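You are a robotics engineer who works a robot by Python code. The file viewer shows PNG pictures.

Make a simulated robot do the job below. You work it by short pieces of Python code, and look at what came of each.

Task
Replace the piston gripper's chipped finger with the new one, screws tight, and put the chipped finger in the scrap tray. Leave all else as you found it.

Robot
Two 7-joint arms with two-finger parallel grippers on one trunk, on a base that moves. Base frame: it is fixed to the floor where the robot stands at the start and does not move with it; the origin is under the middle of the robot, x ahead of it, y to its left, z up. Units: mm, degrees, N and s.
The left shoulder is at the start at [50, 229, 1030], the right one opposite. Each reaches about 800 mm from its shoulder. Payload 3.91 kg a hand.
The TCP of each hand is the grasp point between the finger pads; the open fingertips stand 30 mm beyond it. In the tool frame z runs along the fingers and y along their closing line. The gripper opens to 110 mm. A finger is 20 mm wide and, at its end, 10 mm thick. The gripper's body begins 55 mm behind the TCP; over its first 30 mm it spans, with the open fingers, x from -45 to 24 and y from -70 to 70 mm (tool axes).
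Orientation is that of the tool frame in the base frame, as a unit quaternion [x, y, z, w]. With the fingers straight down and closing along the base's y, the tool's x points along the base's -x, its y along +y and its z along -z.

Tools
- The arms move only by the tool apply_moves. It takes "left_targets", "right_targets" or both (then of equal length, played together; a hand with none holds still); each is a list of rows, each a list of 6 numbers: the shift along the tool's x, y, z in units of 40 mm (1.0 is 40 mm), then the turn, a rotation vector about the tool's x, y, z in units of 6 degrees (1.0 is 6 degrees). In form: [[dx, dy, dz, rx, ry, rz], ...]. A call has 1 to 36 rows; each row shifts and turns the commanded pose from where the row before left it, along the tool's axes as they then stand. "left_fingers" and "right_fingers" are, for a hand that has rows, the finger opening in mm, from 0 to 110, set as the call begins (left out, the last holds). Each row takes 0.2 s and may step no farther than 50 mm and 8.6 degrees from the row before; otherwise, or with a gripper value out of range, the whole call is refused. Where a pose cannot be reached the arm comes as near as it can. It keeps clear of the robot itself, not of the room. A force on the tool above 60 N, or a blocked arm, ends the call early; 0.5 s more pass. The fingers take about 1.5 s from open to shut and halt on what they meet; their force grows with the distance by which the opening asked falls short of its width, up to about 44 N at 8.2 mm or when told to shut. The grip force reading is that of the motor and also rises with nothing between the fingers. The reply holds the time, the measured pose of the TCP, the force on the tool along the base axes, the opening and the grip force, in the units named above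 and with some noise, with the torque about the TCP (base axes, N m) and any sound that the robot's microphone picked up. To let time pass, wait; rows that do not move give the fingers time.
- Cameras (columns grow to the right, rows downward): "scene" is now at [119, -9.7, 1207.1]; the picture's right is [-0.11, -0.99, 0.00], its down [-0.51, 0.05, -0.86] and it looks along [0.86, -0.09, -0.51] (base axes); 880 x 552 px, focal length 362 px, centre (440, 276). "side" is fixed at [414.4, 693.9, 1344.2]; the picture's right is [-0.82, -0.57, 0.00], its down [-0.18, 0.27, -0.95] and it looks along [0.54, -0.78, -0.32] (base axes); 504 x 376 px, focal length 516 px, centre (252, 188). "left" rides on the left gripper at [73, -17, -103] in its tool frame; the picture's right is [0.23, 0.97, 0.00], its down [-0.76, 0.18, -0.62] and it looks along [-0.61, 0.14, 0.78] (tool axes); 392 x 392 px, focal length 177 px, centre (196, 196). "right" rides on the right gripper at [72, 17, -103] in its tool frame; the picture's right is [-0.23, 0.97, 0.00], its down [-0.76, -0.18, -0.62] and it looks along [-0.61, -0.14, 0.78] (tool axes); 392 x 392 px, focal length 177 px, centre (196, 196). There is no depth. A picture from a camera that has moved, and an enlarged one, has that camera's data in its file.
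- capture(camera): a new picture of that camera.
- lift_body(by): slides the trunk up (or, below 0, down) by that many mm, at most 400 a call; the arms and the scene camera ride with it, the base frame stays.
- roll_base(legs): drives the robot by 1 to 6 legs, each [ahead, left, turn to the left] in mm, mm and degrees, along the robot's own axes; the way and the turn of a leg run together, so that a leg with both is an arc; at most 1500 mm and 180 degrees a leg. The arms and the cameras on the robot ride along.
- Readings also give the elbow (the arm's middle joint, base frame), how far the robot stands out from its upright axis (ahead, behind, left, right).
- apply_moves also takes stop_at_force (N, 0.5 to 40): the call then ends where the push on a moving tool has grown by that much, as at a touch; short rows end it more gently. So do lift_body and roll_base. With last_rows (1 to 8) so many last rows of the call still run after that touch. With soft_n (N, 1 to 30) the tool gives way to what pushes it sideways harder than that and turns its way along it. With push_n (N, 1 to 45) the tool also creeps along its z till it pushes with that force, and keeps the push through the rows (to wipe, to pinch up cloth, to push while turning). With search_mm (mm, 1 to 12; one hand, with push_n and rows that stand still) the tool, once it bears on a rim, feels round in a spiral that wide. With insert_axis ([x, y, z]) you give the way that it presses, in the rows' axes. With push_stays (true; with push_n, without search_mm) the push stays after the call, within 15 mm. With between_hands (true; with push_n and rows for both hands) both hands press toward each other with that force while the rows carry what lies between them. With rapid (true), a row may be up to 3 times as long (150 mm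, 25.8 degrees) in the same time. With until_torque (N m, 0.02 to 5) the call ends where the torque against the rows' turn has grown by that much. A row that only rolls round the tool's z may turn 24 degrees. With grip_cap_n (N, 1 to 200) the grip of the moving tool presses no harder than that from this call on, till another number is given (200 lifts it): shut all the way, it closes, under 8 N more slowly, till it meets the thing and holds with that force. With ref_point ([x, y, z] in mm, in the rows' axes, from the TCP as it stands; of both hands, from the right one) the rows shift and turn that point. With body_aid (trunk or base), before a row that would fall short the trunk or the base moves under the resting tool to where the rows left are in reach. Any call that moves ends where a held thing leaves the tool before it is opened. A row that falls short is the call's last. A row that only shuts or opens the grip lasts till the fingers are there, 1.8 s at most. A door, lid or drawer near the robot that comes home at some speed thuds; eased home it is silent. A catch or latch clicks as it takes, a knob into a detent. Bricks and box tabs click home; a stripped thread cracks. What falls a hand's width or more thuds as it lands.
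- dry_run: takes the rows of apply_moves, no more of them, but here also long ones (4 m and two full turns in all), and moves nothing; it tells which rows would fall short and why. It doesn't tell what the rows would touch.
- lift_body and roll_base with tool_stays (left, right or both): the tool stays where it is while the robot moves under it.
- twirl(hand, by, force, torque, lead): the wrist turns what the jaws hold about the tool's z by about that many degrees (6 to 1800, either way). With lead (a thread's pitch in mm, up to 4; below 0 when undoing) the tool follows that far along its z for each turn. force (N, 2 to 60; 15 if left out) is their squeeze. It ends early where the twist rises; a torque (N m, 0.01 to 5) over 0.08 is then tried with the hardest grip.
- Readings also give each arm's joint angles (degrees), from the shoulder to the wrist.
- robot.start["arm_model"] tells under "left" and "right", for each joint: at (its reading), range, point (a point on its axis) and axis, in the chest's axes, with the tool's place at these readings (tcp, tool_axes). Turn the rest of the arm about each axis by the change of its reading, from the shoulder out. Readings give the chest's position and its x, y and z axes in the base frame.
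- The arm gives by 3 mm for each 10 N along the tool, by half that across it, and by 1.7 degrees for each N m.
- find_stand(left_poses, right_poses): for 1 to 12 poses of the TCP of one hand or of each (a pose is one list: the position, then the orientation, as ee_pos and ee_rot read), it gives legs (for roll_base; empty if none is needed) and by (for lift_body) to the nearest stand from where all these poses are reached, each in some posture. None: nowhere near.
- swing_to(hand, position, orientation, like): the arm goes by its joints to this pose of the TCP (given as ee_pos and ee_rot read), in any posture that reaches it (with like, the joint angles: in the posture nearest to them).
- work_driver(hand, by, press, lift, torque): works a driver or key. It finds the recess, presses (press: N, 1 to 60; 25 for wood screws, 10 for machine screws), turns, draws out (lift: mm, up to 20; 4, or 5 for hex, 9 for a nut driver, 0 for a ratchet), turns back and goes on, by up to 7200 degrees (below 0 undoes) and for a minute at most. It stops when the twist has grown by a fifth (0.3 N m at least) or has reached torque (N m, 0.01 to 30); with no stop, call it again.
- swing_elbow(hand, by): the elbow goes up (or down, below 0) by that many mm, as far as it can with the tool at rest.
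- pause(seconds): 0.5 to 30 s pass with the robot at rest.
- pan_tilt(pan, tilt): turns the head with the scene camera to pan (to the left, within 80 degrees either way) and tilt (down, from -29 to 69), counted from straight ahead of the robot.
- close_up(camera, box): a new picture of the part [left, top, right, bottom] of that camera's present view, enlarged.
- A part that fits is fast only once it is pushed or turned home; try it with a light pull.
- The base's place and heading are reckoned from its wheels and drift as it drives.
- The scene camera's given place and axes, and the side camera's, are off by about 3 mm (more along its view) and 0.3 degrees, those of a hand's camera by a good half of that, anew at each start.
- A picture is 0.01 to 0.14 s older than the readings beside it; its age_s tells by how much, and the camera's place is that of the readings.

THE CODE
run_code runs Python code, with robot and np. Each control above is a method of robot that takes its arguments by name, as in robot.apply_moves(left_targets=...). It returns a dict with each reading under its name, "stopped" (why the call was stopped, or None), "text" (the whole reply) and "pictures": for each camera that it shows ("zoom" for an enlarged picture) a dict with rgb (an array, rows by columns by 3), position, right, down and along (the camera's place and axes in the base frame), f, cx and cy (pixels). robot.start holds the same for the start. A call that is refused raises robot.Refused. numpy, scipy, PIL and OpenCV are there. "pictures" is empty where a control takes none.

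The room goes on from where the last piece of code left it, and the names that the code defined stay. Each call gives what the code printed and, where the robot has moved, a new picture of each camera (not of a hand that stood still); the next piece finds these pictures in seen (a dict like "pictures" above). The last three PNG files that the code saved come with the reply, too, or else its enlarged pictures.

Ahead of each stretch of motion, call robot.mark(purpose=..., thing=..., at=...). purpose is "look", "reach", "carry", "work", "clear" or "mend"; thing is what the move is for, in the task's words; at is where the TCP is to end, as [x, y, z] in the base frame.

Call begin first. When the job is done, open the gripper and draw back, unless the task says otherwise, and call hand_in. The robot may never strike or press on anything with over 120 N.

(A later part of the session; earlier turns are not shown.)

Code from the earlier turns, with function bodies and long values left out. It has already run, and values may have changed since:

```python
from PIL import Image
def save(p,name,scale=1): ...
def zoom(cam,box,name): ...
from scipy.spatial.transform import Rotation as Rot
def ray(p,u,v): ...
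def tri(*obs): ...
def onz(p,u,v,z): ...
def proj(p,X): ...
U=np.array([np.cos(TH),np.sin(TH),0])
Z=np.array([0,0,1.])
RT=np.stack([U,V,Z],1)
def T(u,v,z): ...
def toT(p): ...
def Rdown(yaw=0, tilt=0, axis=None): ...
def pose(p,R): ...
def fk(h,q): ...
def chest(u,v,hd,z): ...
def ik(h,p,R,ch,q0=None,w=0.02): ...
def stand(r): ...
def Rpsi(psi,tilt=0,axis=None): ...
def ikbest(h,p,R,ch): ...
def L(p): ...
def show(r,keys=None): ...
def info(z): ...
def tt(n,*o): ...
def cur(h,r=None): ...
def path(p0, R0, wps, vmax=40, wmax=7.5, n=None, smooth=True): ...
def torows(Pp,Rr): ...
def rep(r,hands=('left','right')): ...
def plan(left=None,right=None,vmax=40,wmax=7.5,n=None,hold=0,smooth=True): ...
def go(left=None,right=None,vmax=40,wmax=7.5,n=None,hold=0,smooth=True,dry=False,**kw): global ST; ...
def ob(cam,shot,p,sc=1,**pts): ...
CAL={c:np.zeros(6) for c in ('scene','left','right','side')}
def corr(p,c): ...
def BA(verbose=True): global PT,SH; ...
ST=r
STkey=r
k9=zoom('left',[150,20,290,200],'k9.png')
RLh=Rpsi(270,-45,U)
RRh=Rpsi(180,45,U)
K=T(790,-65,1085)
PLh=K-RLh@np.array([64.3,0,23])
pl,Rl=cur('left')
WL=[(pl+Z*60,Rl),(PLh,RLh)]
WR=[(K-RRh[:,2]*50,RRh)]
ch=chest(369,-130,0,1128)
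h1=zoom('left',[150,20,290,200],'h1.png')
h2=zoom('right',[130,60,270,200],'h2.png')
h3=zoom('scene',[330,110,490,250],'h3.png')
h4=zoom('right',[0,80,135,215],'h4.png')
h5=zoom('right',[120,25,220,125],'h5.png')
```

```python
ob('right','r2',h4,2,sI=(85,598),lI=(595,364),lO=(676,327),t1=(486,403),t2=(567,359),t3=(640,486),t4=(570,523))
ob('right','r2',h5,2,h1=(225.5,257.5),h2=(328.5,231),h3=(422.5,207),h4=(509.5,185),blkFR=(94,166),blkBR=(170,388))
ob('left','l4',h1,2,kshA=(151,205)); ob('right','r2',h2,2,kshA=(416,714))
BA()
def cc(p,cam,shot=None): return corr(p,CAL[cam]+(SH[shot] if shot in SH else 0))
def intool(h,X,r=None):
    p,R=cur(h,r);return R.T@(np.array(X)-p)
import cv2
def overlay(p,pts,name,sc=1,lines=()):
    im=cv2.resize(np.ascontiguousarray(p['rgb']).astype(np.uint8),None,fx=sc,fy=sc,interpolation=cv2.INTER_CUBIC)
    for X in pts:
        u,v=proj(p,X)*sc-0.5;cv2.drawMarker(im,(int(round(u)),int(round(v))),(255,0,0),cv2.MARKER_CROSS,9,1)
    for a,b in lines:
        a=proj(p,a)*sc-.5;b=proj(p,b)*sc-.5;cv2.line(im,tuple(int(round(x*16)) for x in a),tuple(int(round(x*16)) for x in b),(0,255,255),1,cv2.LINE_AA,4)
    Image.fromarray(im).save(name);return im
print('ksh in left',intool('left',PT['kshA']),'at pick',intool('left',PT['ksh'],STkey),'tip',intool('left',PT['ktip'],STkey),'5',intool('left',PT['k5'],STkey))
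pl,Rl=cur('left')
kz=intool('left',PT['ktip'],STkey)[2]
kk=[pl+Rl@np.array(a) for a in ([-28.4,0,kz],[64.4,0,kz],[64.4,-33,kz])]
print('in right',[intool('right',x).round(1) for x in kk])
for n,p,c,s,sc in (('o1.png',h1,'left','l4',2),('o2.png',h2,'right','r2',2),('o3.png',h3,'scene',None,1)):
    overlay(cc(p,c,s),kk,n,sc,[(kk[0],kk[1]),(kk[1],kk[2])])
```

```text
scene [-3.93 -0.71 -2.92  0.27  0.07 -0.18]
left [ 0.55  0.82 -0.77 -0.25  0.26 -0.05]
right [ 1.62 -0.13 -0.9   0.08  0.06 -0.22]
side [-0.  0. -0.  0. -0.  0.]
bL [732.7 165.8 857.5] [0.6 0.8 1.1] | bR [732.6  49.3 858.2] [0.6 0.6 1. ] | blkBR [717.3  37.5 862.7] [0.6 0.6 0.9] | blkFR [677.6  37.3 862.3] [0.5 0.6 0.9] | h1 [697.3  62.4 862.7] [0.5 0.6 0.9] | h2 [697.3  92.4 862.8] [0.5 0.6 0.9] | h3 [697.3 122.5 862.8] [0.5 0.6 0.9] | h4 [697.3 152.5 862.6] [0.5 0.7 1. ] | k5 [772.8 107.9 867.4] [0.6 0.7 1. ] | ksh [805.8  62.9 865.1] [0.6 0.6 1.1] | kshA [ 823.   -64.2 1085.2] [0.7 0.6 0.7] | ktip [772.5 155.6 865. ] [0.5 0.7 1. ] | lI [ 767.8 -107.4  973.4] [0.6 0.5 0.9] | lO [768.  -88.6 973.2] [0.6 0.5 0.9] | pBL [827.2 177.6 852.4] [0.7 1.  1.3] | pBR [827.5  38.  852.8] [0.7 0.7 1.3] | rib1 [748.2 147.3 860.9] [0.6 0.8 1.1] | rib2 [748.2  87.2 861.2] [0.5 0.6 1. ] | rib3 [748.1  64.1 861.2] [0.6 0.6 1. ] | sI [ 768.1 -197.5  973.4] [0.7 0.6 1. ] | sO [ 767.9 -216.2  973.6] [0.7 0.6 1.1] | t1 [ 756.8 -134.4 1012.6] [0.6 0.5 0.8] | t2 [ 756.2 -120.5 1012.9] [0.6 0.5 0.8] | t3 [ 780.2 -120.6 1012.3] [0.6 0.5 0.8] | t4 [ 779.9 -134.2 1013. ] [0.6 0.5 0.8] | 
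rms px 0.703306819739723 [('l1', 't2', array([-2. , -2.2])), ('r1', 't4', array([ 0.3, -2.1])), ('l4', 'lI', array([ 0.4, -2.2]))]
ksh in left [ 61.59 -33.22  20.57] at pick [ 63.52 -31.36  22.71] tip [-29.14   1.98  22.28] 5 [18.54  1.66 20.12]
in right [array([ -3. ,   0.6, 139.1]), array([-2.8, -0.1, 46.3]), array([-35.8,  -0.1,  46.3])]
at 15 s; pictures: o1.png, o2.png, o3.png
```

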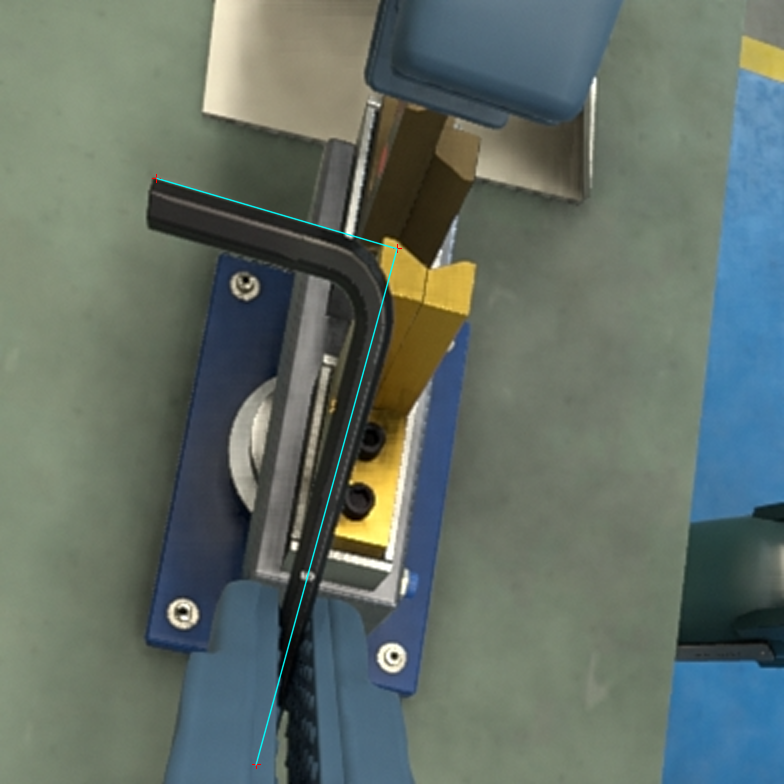

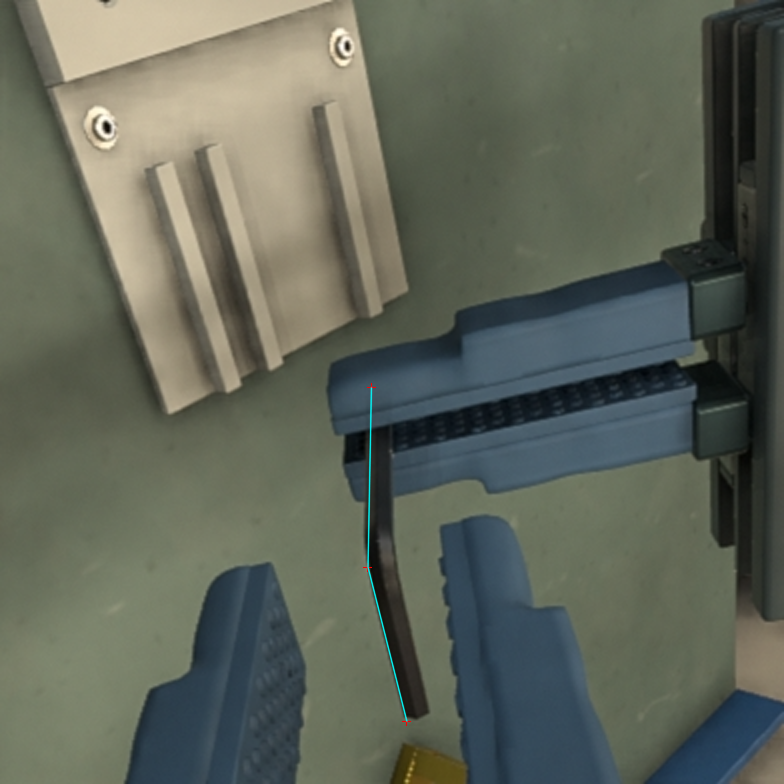

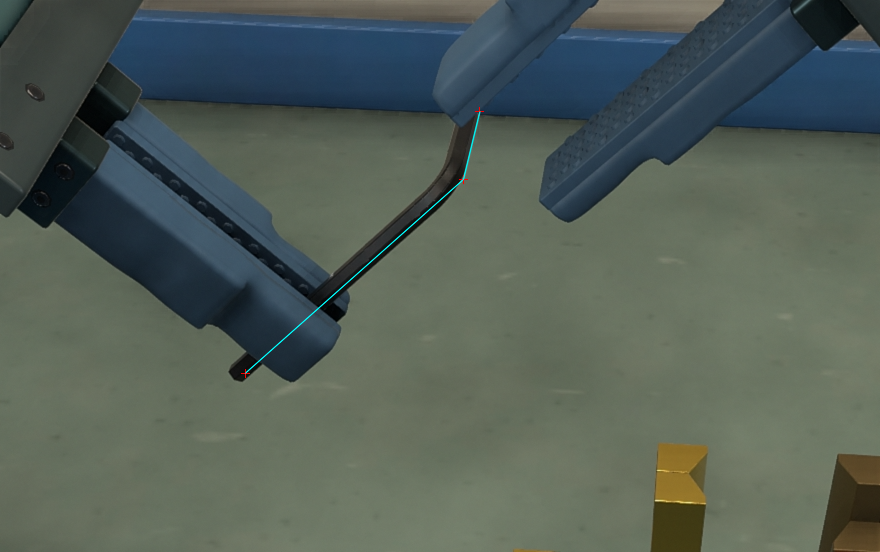

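```python
pl,Rl=cur('left')
corner=pl+Rl@np.array([62.0,0,20.8]);tip=pl+Rl@np.array([-30.5,0,21.8])
zr=(tip-corner)/np.linalg.norm(tip-corner);xr=Rl[:,1].copy();xr-=zr*(xr@zr);xr/=np.linalg.norm(xr)
RRg=np.stack([xr,np.cross(zr,xr),zr],1);PRg=corner+zr*2
print((RT.T@RRg).round(3),toT(PRg))
robot.mark(purpose='reach',thing='hex key',at=L(PRg))
r=go(right=[(PRg,RRg)],vmax=12,right_fingers=16)
pl,Rl=cur('left')
corner=pl+Rl@np.array([62.0,0,20.8]);tip=pl+Rl@np.array([-30.5,0,21.8])
print(intool('right',corner),intool('right',tip))
h6=zoom('right',[130,80,270,220],'h6.png');save(h6,'h6.png',2)
h7=zoom('left',[130,0,290,190],'h7.png');save(h7,'h7.png',2)
h8=zoom('scene',[330,110,490,250],'h8.png')
```

```text
[[-1.    0.   -0.  ]
 [-0.    0.71  0.7 ]
 [ 0.    0.7  -0.71]] [ 789.82  -63.31 1083.97]
right T [ 791.02  -63.5  1083.9 ] z [-0.    0.71 -0.71] psi 180.1 F [-1.3 -0.7  0.2] M [-0.05, 0.0, -0.02] gap 15.5 gf 0.0
   q [111.7, 26.6, -99.8, 101.9, -53.7, 44.0, -114.8] elbow [ 685. -480. 1233.]
stopped: None | clock 16.1 | chest [ 368.7 -131.  1129. ]
  > right joints allow a turn about the tool's z of: [350.0, -60.0]
[ 1.16  0.19 -1.68] [ 0.94 -0.01 90.82]
at 16 s; pictures: scene, right, side, h6.png, h7.png, h8.png
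```

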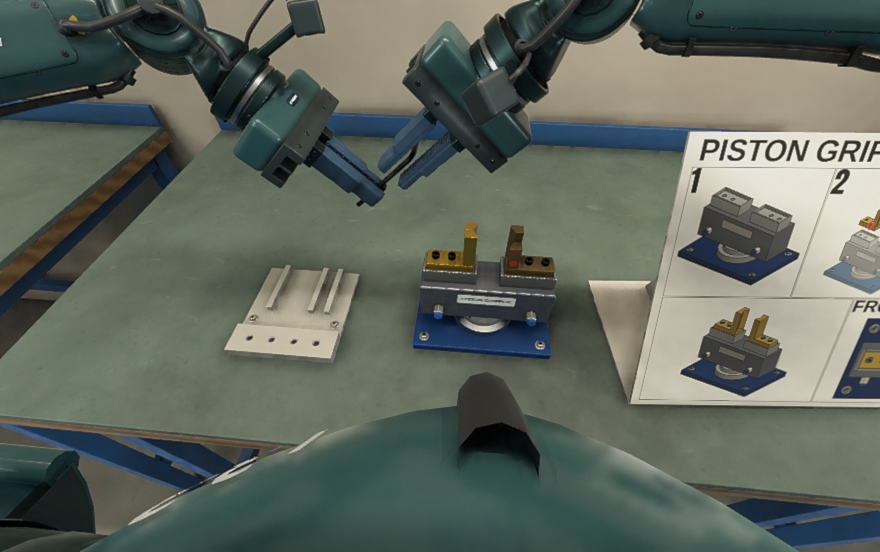

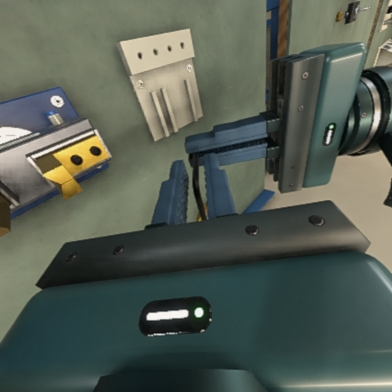

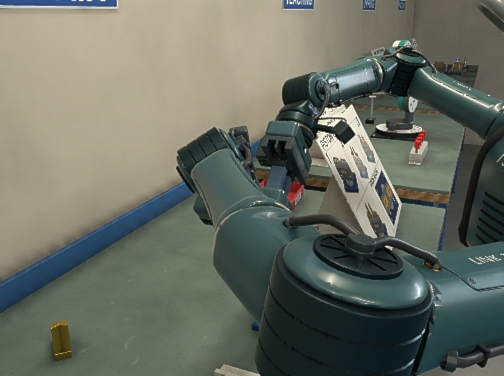

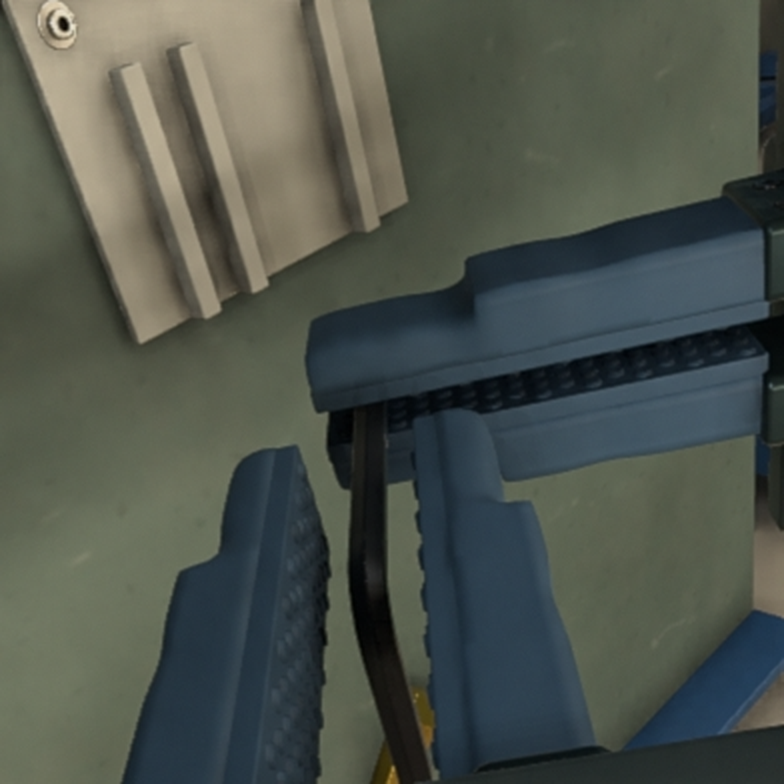

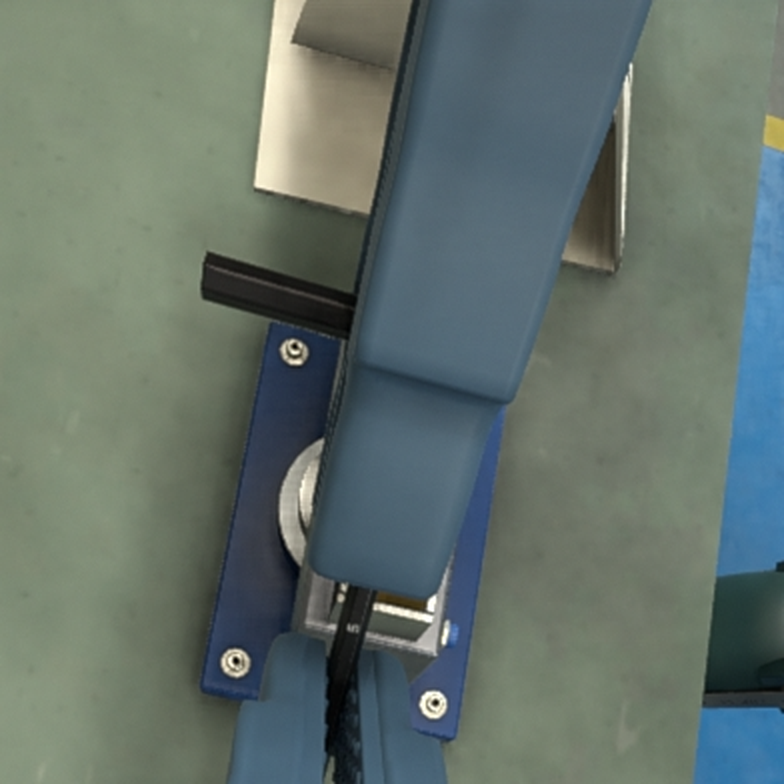

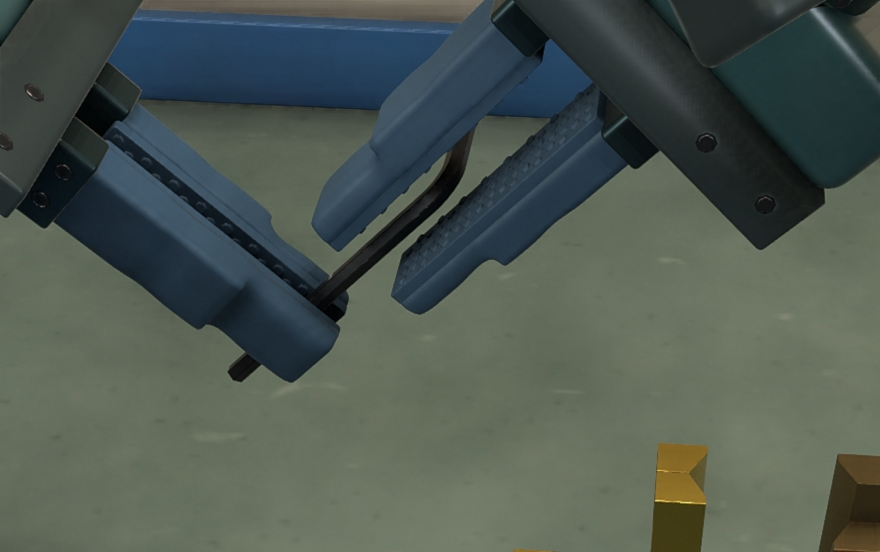

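```python
r=robot.apply_moves(right_targets=[[0.8/40,0,0,0,0,0]]);ST=r
pl,Rl=cur('left');corner=pl+Rl@np.array([62.0,0,20.8]);tip=pl+Rl@np.array([-30.5,0,21.8])
print(intool('right',corner),intool('right',tip))
r=robot.apply_moves(right_targets=[[0]*6],right_fingers=0,grip_cap_n=200);ST=r;rep(r)
pl,Rl=cur('left');corner=pl+Rl@np.array([62.0,0,20.8]);tip=pl+Rl@np.array([-30.5,0,21.8])
print(intool('right',corner),intool('right',tip))
STho=r
h9=zoom('scene',[330,110,490,250],'h9.png')
```

```text
[ 0.1  -0.17 -1.76] [-0.12 -0.37 90.74]
left T [ 789.69   -5.89 1056.3 ] z [ 0.   -0.7  -0.71] psi 270.0 F [ 0.2 -0.5  0.1] M [-0.01, -0.02, 0.02] gap 4.6 gf 22.2
   q [107.4, 58.3, -99.9, 111.1, -48.9, 57.5, -46.7] elbow [ 590.  353. 1179.]
right T [ 789.88  -63.07 1084.3 ] z [-0.    0.71 -0.7 ] psi 180.1 F [0.5 0.4 0.4] M [0.02, 0.04, 0.01] gap 4.0 gf 43.5
   q [111.7, 26.7, -99.9, 102.2, -53.8, 43.8, -114.7] elbow [ 686. -479. 1236.]
stopped: None | clock 17.4 | chest [ 368.7 -131.  1129. ]
  > right joints allow a turn about the tool's z of: [350.0, -60.0]
[ 0.14 -0.59 -1.62] [-0.06 -1.19 90.88]
at 17 s; pictures: scene, right, side, h9.png
```

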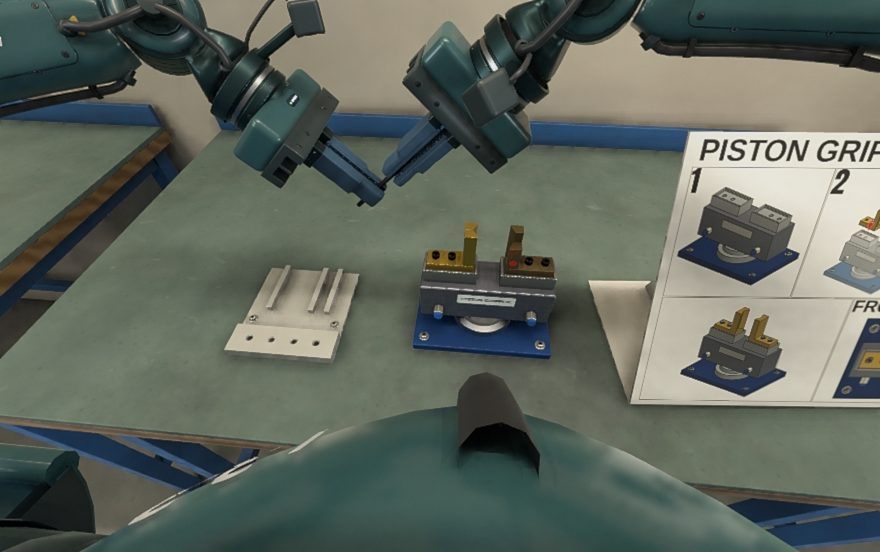

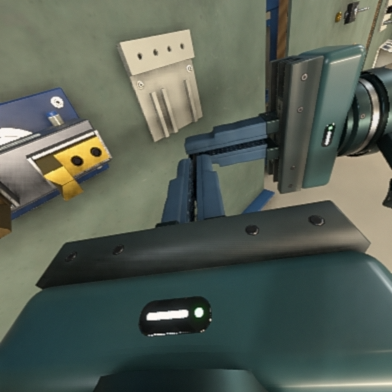

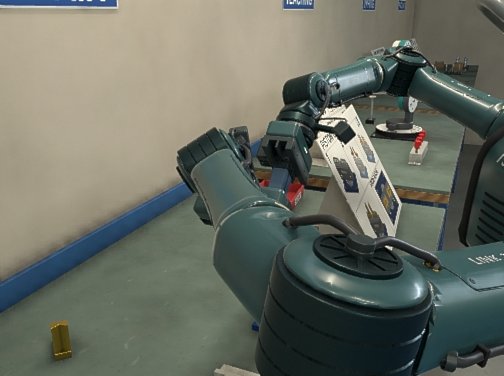

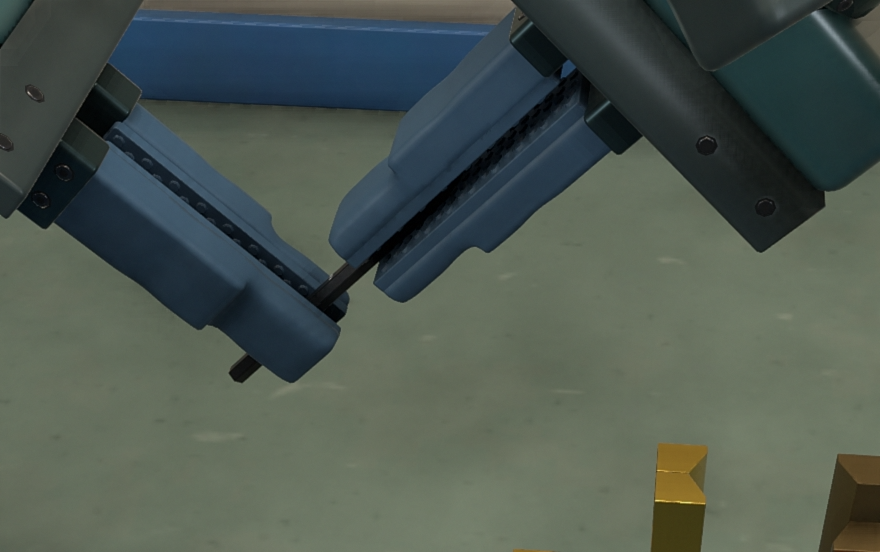

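```python
TIP=np.array([0,0,90.8])
pl,Rl=cur('left');pr,Rr=cur('right')
RD=Rpsi(120)
SO=PT['sO'].copy();SI=PT['sI'].copy()
PD=SO+Z*(6+TIP[2])
WR=[(T(785,-125,1125),Rot.from_matrix(Rr@Rot.from_rotvec(0.5*Rot.from_matrix(Rr.T@RD).as_rotvec()).as_matrix()).as_matrix()),(PD+Z*55,RD),(PD,RD)]
LW=T(775,55,1090)
WL=[(pl-Rl[:,2]*35,Rl),(LW,Rpsi(270))]
Pp,Rq=path(pr,Rr,WR,25,6);print(np.array([toT(p+R@TIP) for p,R in zip(Pp,Rq)]).round(0).tolist())
go(left=WL,right=WR,vmax=25,wmax=6,dry=True)
```

```text
[[790.0, 1.0, 1020.0], [790.0, -5.0, 1022.0], [792.0, -15.0, 1024.0], [793.0, -29.0, 1027.0], [794.0, -42.0, 1030.0], [795.0, -57.0, 1033.0], [795.0, -71.0, 1037.0], [794.0, -86.0, 1039.0], [793.0, -104.0, 1040.0], [790.0, -122.0, 1039.0], [786.0, -142.0, 1037.0], [782.0, -161.0, 1036.0], [777.0, -180.0, 1035.0], [773.0, -199.0, 1034.0], [768.0, -213.0, 1027.0], [768.0, -216.0, 1010.0], [768.0, -216.0, 992.0], [768.0, -216.0, 980.0]]
17 rows: every row is in reach
at 17 s; pictures: scene, side
```

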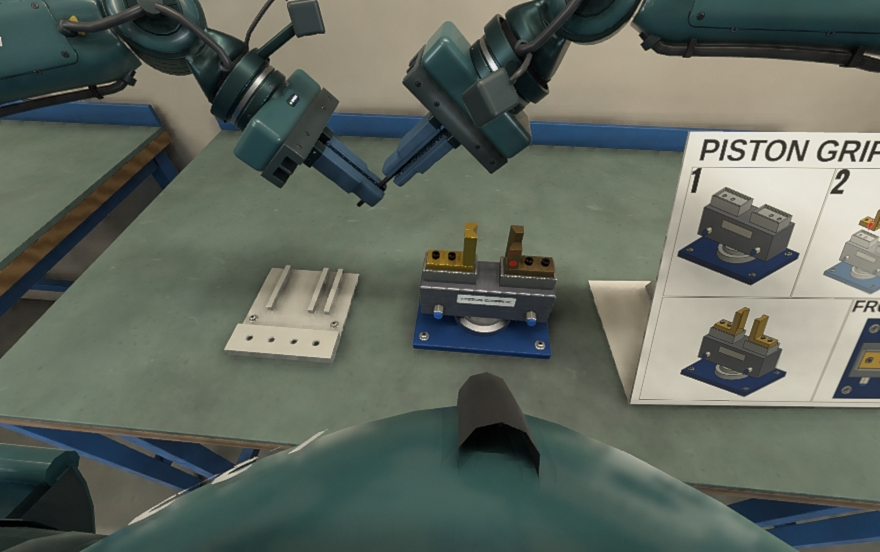

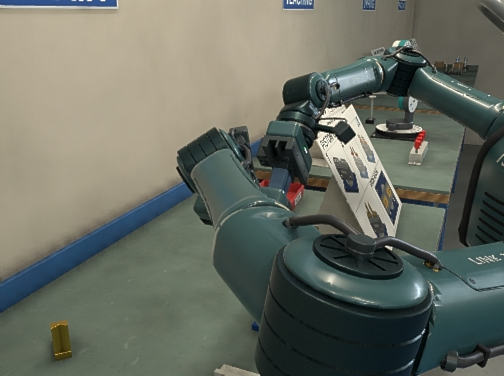

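```python
robot.mark(purpose='clear',thing='hex key',at=L(LW))
r=robot.apply_moves(left_targets=[[0]*6],left_fingers=24);ST=r
robot.mark(purpose='carry',thing='hex key',at=L(PD))
r=go(left=WL,right=WR,vmax=25,wmax=6)
def look(tag,X,half=45,cams=('scene','right')):
    out={}
    for c in cams:
        p=robot.capture(camera=c)['pictures'][c];u,v=proj(p,X)
        hw=half if c!='scene' else half*880/552
        z=robot.close_up(camera=c,box=[int(u-hw),int(v-half),int(u+hw),int(v+half)])['pictures']['zoom']
        save(z,f'{tag}_{c}.png',1 if c=='scene' else 2);out[c]=z
    return out
d1=look('d1',SO+Z*8,35)
```

```text
left T [ 776.03   56.46 1088.9 ] z [-0. -0. -1.] psi 270.4 F [0.2 0.2 0.1] M [-0.05, 0.01, 0.03] gap 23.6 gf 0.0
   q [125.7, 45.1, -106.1, 107.9, -63.4, 92.1, -30.1] elbow [ 609.  304. 1257.]
right T [ 768.09 -216.03 1073.  ] z [ 0. -0. -1.] psi 120.3 F [ 0.6  0.2 -0.1] M [-0.04, -0.02, -0.01] gap 4.0 gf 44.2
   q [139.6, 22.9, -124.6, 105.9, -47.9, 71.8, -58.5] elbow [ 615. -464. 1345.]
stopped: None | clock 22.0 | chest [ 368.6 -129.8 1126.9]
  > left joints allow a turn about the tool's z of: [140.0, -220.0]
  > right joints allow a turn about the tool's z of: [250.0, -130.0]
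at 22 s; pictures: scene, right, left, side, d1_scene.png, d1_right.png
```

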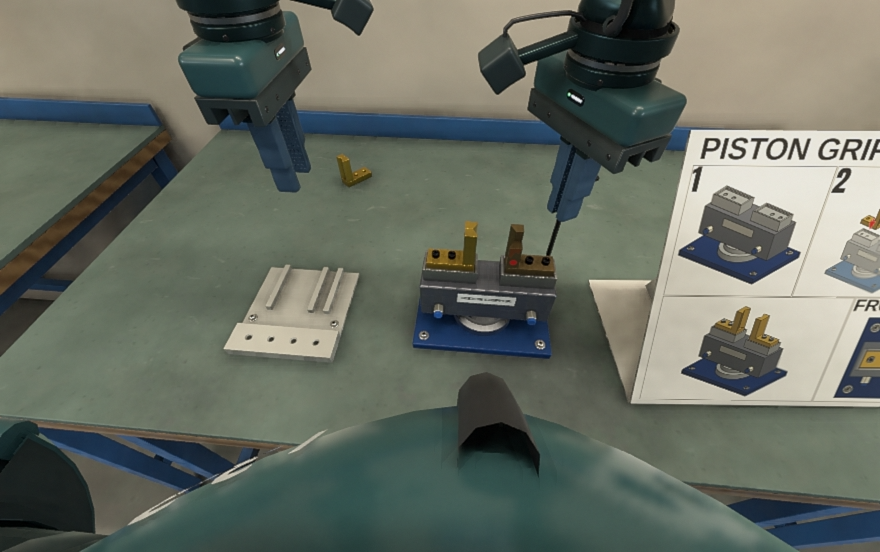

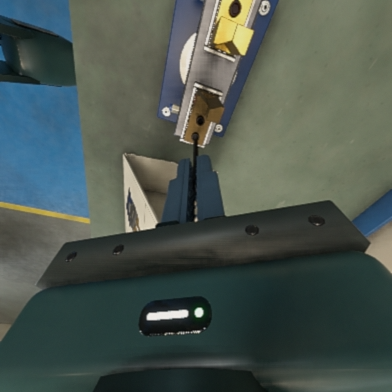

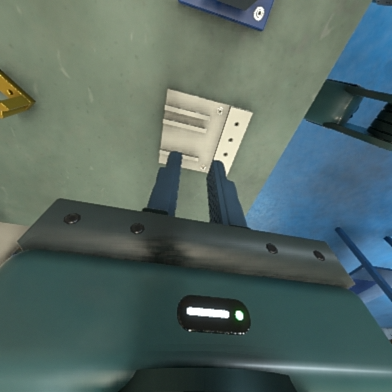

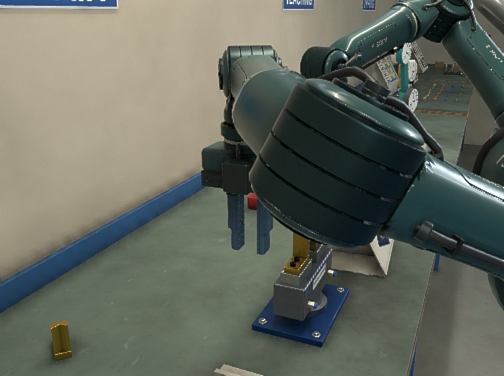

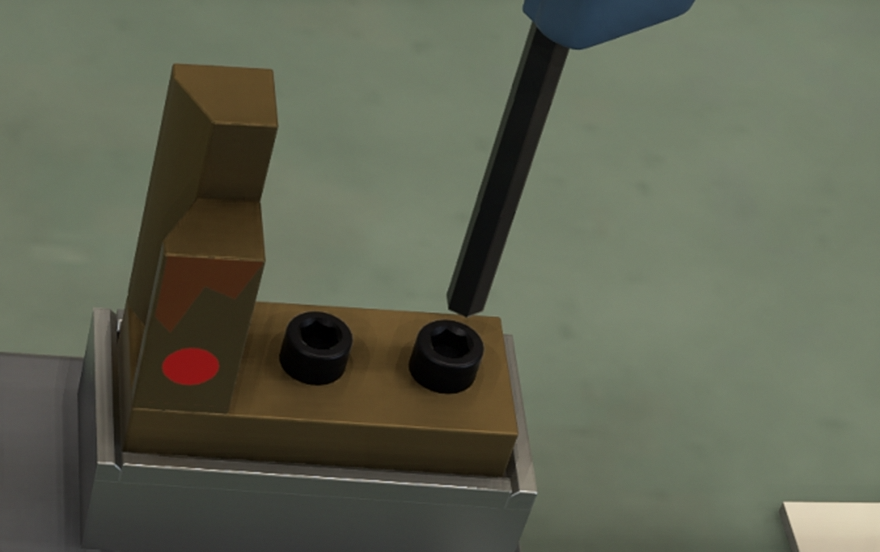

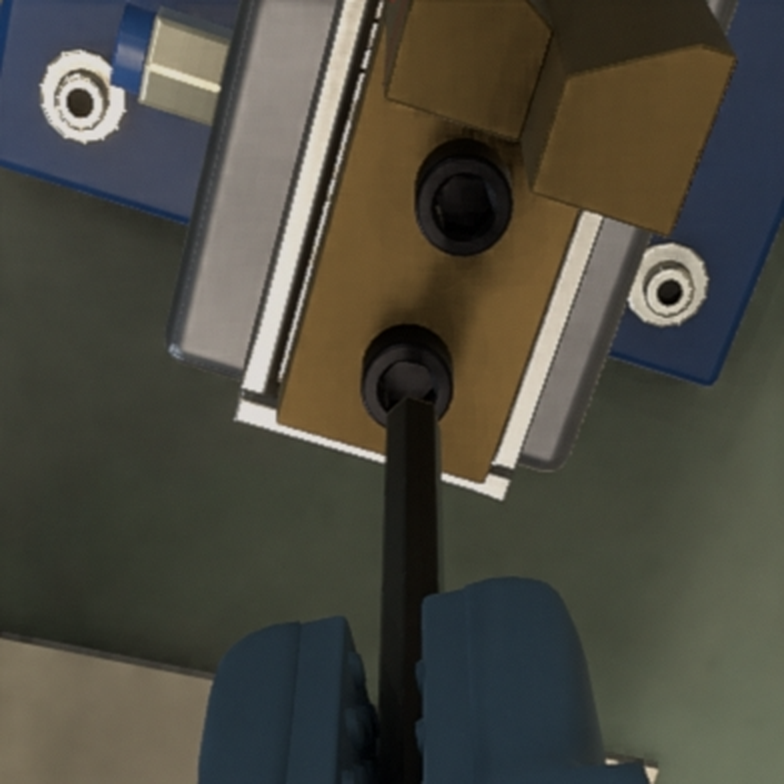

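```python
ob('scene','s3',d1['scene'],sO=(448.5,345.5),sI=(318,337.5),tipA=(466,305),fFO=(517,434),fBO=(501,318),cBI=(173,65),cBO=(273,70))
ob('right','r3',d1['right'],2,sO=(408,388),sI=(464,208),tipA=(411,422),fFO=(277,421),fBO=(486,483),cBI=(735,58),cBO=(668,235))
BA()
print('tip-head',RT.T@(PT['tipA']-PT['sO']),'tip in tool',intool('right',PT['tipA']))
```

```text
scene [-2.31  0.   -2.39  0.3   0.01 -0.11]
left [ 0.21 -0.25 -0.69 -0.35  0.24 -0.1 ]
right [-0.09  0.25 -1.27  0.05  0.08 -0.22]
side [-0.  0.  0.  0.  0. -0.]
bL [733.  165.2 856.3] [0.5 0.7 1. ] | bR [733.   48.6 856.7] [0.4 0.4 0.8] | blkBR [717.6  36.8 861.3] [0.5 0.5 0.8] | blkFR [677.8  36.6 860.9] [0.5 0.5 0.7] | cBI [ 780.4 -172.  1012. ] [0.4 0.4 0.7] | cBO [ 780.4 -185.7 1012.2] [0.4 0.4 0.7] | fBO [ 780.9 -228.   965.5] [0.5 0.5 0.8] | fFO [ 756.9 -227.6  966.2] [0.5 0.5 0.8] | h1 [697.6  61.7 861.3] [0.4 0.5 0.8] | h2 [697.5  91.8 861.4] [0.4 0.5 0.8] | h3 [697.6 121.9 861.5] [0.5 0.5 0.8] | h4 [697.6 152.  861.4] [0.5 0.6 0.9] | k5 [773.2 107.4 866. ] [0.4 0.6 0.9] | ksh [806.4  62.3 863.6] [0.5 0.5 1. ] | kshA [ 823.6  -65.4 1084.4] [0.4 0.5 0.6] | ktip [772.9 155.1 863.8] [0.5 0.6 0.9] | lI [ 768.2 -108.6  972. ] [0.4 0.4 0.7] | lO [768.3 -89.7 971.7] [0.4 0.4 0.7] | pBL [827.8 177.2 851.1] [0.6 0.9 1.2] | pBR [828.3  37.4 851.1] [0.6 0.6 1.1] | rib1 [748.6 146.7 859.7] [0.5 0.7 1. ] | rib2 [748.6  86.6 859.8] [0.4 0.5 0.9] | rib3 [748.5  63.5 859.7] [0.4 0.5 0.8] | sI [ 768.6 -198.9  971.5] [0.4 0.4 0.7] | sO [ 768.7 -217.8  971.6] [0.4 0.4 0.7] | t1 [ 757.1 -135.6 1011.2] [0.4 0.4 0.6] | t2 [ 756.5 -121.7 1011.5] [0.4 0.4 0.6] | t3 [ 780.7 -121.8 1010.9] [0.4 0.4 0.7] | t4 [ 780.3 -135.5 1011.6] [0.4 0.4 0.6] | tipA [ 769.2 -218.5  979.6] [0.5 0.4 0.7] | 
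rms px 0.7112692236566088 [('l1', 't2', array([-2.4, -2.2])), ('r1', 't4', array([ 0.2, -2.3])), ('l4', 'lI', array([ 0.4, -2.3]))]
tip-head [ 0.54 -0.69  8.04] tip in tool [-2.42 -0.62 93.41]
at 22 s; pictures: none, as the robot has not moved
```

```python
robot.mark(purpose='work',thing="chipped finger's outer screw",at=L(cur('right')[0]-Z*11))
STpre=ST
r=robot.work_driver(hand='right',by=-1080,press=10,lift=5);ST=r;rep(r,['right']);print([k for k in r if k not in STpre])
d2=look('d2',SO+Z*8,35)
```

```text
right T [ 767.52 -218.46 1071.2 ] z [-0.  0. -1.] psi 213.3 F [-0.3  1.   0.1] M [0.0, -0.01, -0.04] gap 4.0 gf 44.0
   q [100.1, 30.3, -76.9, 106.0, -76.1, 104.7, -134.6] elbow [ 692. -498. 1181.]
stopped: None | clock 83.5 | chest [ 368.7 -129.8 1126.7]
  > turned: -584.0
['turned']
at 84 s; pictures: scene, right, side, d2_scene.png, d2_right.png
```

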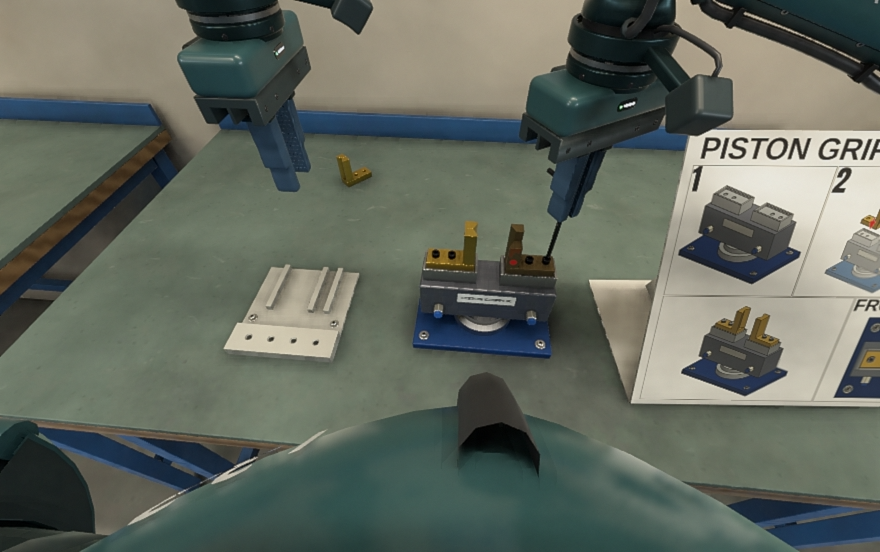

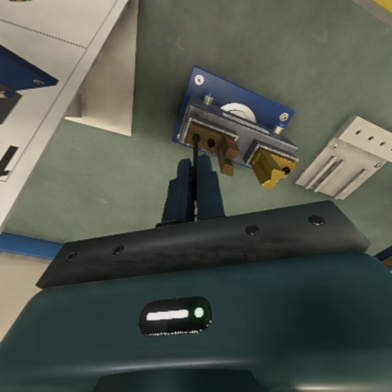

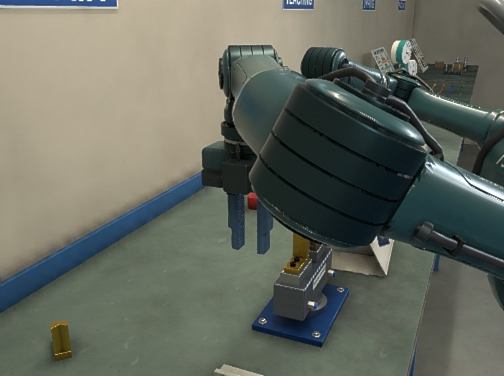

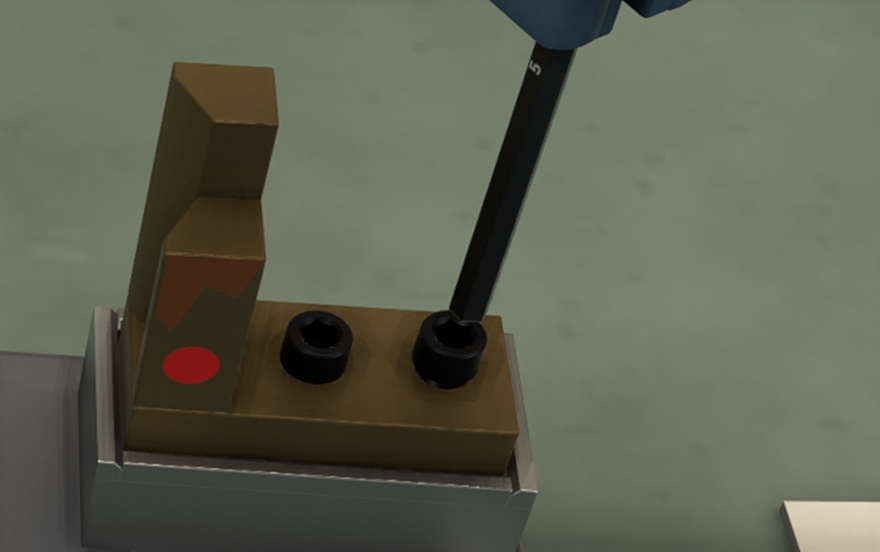

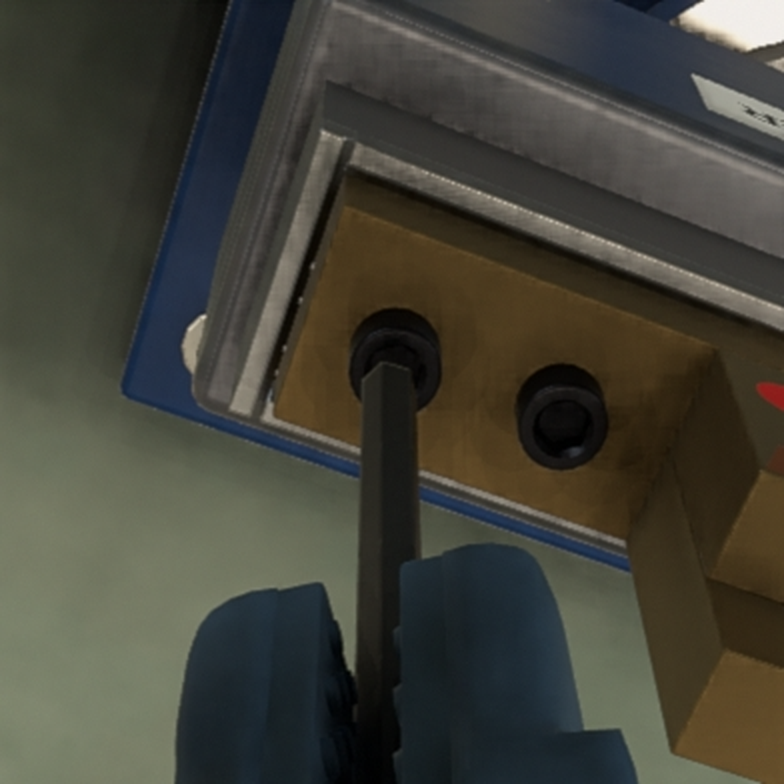

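```python
import time
ob('scene','s4',d2['scene'],sO4=(451.5,336.5),sI=(319,336),tipB=(468,313),fFO=(517,433),fBO=(501,317),cBI=(174,63),cBO=(273,68))
ob('right','r4',d2['right'],2,sO4=(396,369),sI=(563,425),tipB=(389,387),fFO=(346,207),fBO=(274,416),cBO=(673,752))
BA()
print('tip-head',RT.T@(PT['tipB']-PT['sO4']),'tip in tool',intool('right',PT['tipB']),intool('right',PT['tipA'],STpre))
print(r['right_ee_rot'],cur('right')[1][:,2])
```

```text
scene [-1.93 -0.24 -1.8   0.24 -0.1  -0.05]
left [ 0.52  0.21 -0.43 -0.27  0.22 -0.02]
right [-0.86 -0.58 -0.93  0.08  0.1  -0.11]
side [ 0.  0. -0. -0. -0. -0.]
bL [732.7 165.6 856.5] [0.5 0.7 1. ] | bR [732.5  48.9 856.9] [0.4 0.4 0.8] | blkBR [717.2  37.1 861.5] [0.4 0.4 0.8] | blkFR [677.5  37.  861.1] [0.4 0.4 0.7] | cBI [ 779.5 -171.5 1012.1] [0.3 0.3 0.6] | cBO [ 779.4 -185.1 1012.4] [0.3 0.3 0.6] | fBO [ 779.8 -227.2  965.8] [0.4 0.3 0.7] | fFO [ 756.2 -226.9  966.1] [0.3 0.3 0.7] | h1 [697.2  62.1 861.5] [0.4 0.4 0.8] | h2 [697.2  92.2 861.6] [0.4 0.5 0.8] | h3 [697.2 122.3 861.7] [0.4 0.5 0.8] | h4 [697.3 152.3 861.5] [0.5 0.6 0.9] | k5 [772.8 107.7 866.1] [0.4 0.6 0.9] | ksh [805.9  62.6 863.6] [0.4 0.5 1. ] | kshA [ 823.1  -65.4 1083.9] [0.4 0.5 0.5] | ktip [772.6 155.5 863.8] [0.4 0.6 0.9] | lI [ 767.7 -108.3  971.8] [0.4 0.3 0.7] | lO [767.8 -89.4 971.6] [0.4 0.3 0.6] | pBL [827.4 177.6 851.1] [0.6 0.8 1.2] | pBR [827.7  37.8 851. ] [0.6 0.6 1.1] | rib1 [748.2 147.1 859.8] [0.5 0.7 1. ] | rib2 [748.2  87.  859.9] [0.4 0.5 0.8] | rib3 [748.1  63.8 859.8] [0.4 0.4 0.8] | sI [ 767.8 -198.3  971.5] [0.3 0.3 0.7] | sO [ 767.8 -217.1  971.6] [0.3 0.3 0.7] | sO4 [ 767.8 -217.2  973.2] [0.4 0.3 0.8] | t1 [ 756.6 -135.3 1011. ] [0.4 0.3 0.6] | t2 [ 756.  -121.4 1011.4] [0.4 0.3 0.6] | t3 [ 780.2 -121.6 1010.6] [0.4 0.3 0.6]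 | t4 [ 779.7 -135.2 1011.4] [0.4 0.3 0.6] | tipA [ 768.3 -217.8  979.7] [0.4 0.3 0.7] | tipB [ 767.7 -218.2  978.6] [0.4 0.3 0.8] | 
rms px 0.7029784533768861 [('l1', 't1', array([-0.5, -2. ])), ('l1', 't2', array([-2.6, -2.6])), ('r1', 't4', array([ 0.5, -2.2])), ('l4', 'lI', array([ 0.4, -2.1]))]
tip-head [-0.14 -1.03  5.39] tip in tool [-0.2  -0.02 92.62] [-1.36 -1.   93.29]
[-0.377, 0.926, 0.001, 0.0] [-0.  0. -1.]
at 84 s; pictures: none, as the robot has not moved
```

```python
TIP=np.array([-0.4,-0.3,92.8])
t0=time.time()
r=robot.work_driver(hand='right',by=-1800,press=10,lift=5);ST=r;rep(r,['right']);print('wall',time.time()-t0)
d3=look('d3',SO+Z*8,35)
```

```text
right T [ 767.29 -216.48 1074.7 ] z [ 0.  0. -1.] psi 198.1 F [ 0.5  0.2 -0.3] M [0.01, 0.03, 0.03] gap 4.0 gf 44.1
   q [101.9, 30.3, -78.5, 105.8, -75.1, 103.7, -119.6] elbow [ 689. -495. 1190.]
stopped: None | clock 130.5 | chest [ 368.6 -129.8 1126.5]
  > turned: -1090.0
wall 63.595520973205566
at 131 s; pictures: scene, right, side, d3_scene.png, d3_right.png
```

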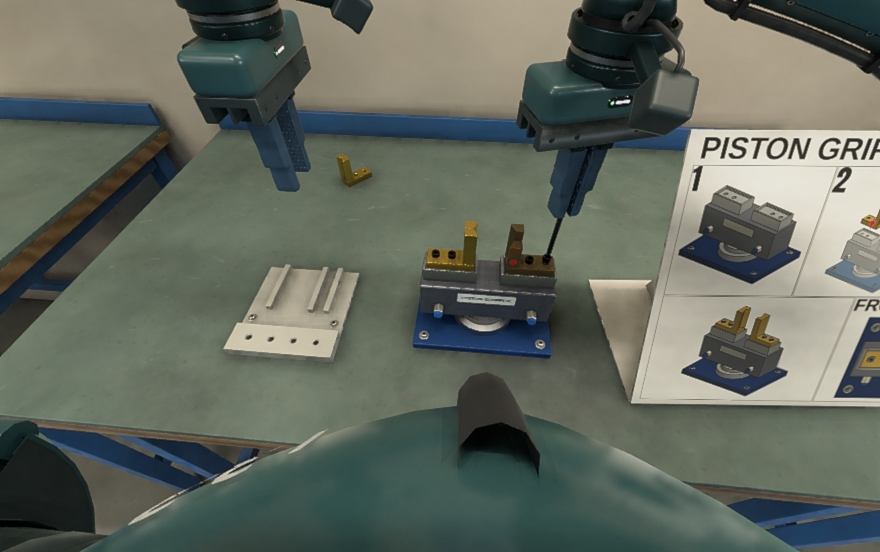

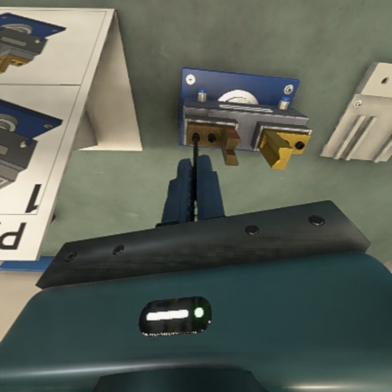

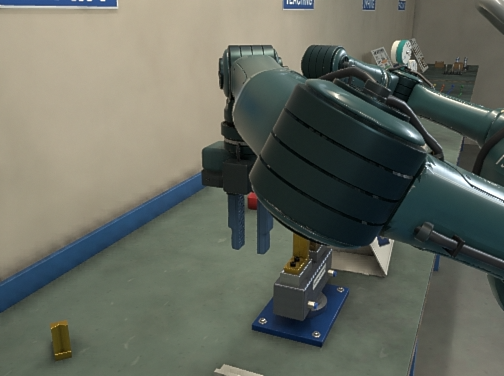

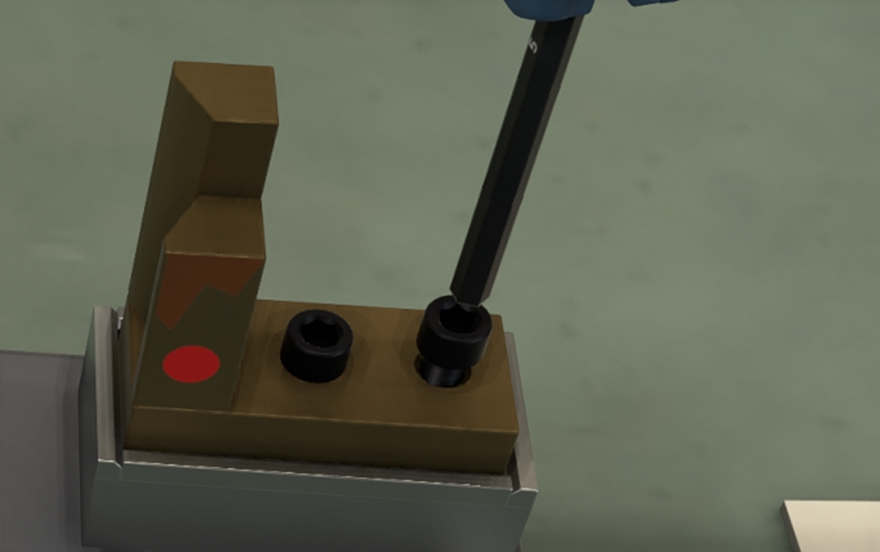

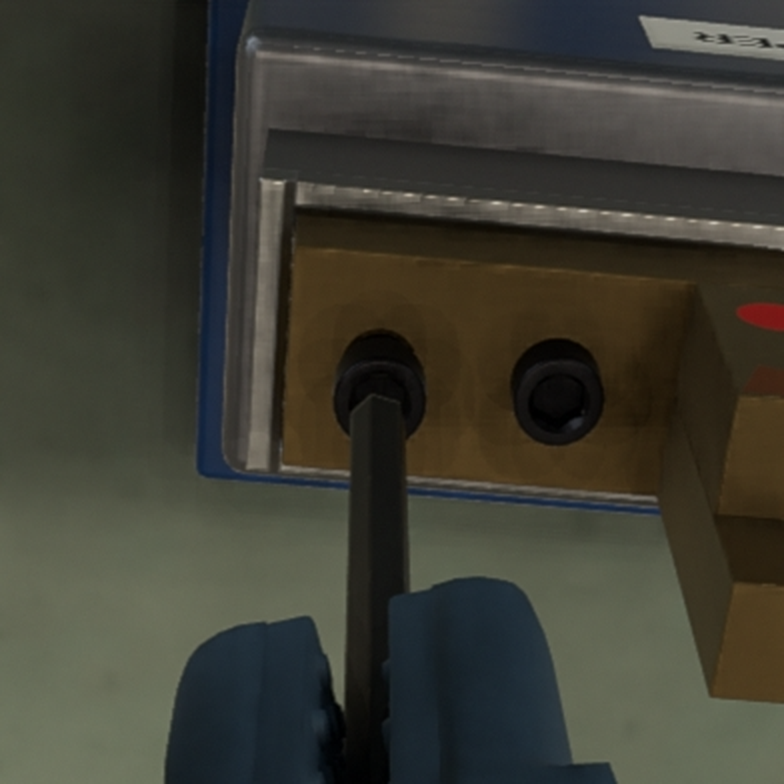

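```python
def headz(p,u,v,XY):
    # height of a head centre seen at (u,v), assumed on the vertical through XY
    o,d=ray(p,u,v);A=np.stack([d,-Z],1);s=np.linalg.lstsq(A,np.r_[XY[:2],0]-o,rcond=None)[0]
    return s[1],np.linalg.norm(o+d*s[0]-np.r_[XY[:2],s[1]])
SO=PT['sO'].copy();SI=PT['sI'].copy()
print(headz(cc(d3['scene'],'scene'),456,320,SO),headz(cc(d3['scene'],'scene'),319,335,SI))
r=robot.work_driver(hand='right',by=-1080,press=10,lift=5);ST=r;rep(r,['right'])
d4=look('d4',SO+Z*8,35)
```

```text
(np.float64(976.2424482656003), np.float64(0.049899253295693294)) (np.float64(971.2854741807762), np.float64(0.006801070668956436))
right T [ 767.19 -216.97 1072.7 ] z [ 0.   -0.01 -1.  ] psi 220.0 F [-0.3  0.7  0.7] M [0.03, 0.01, 0.01] gap 4.0 gf 44.2
   q [100.3, 29.6, -76.8, 105.5, -76.1, 105.5, -141.1] elbow [ 693. -495. 1180.]
stopped: None | clock 187.6 | chest [ 368.7 -129.8 1124.1]
  > turned: -796.0
at 188 s; pictures: scene, right, side, d4_scene.png, d4_right.png
```

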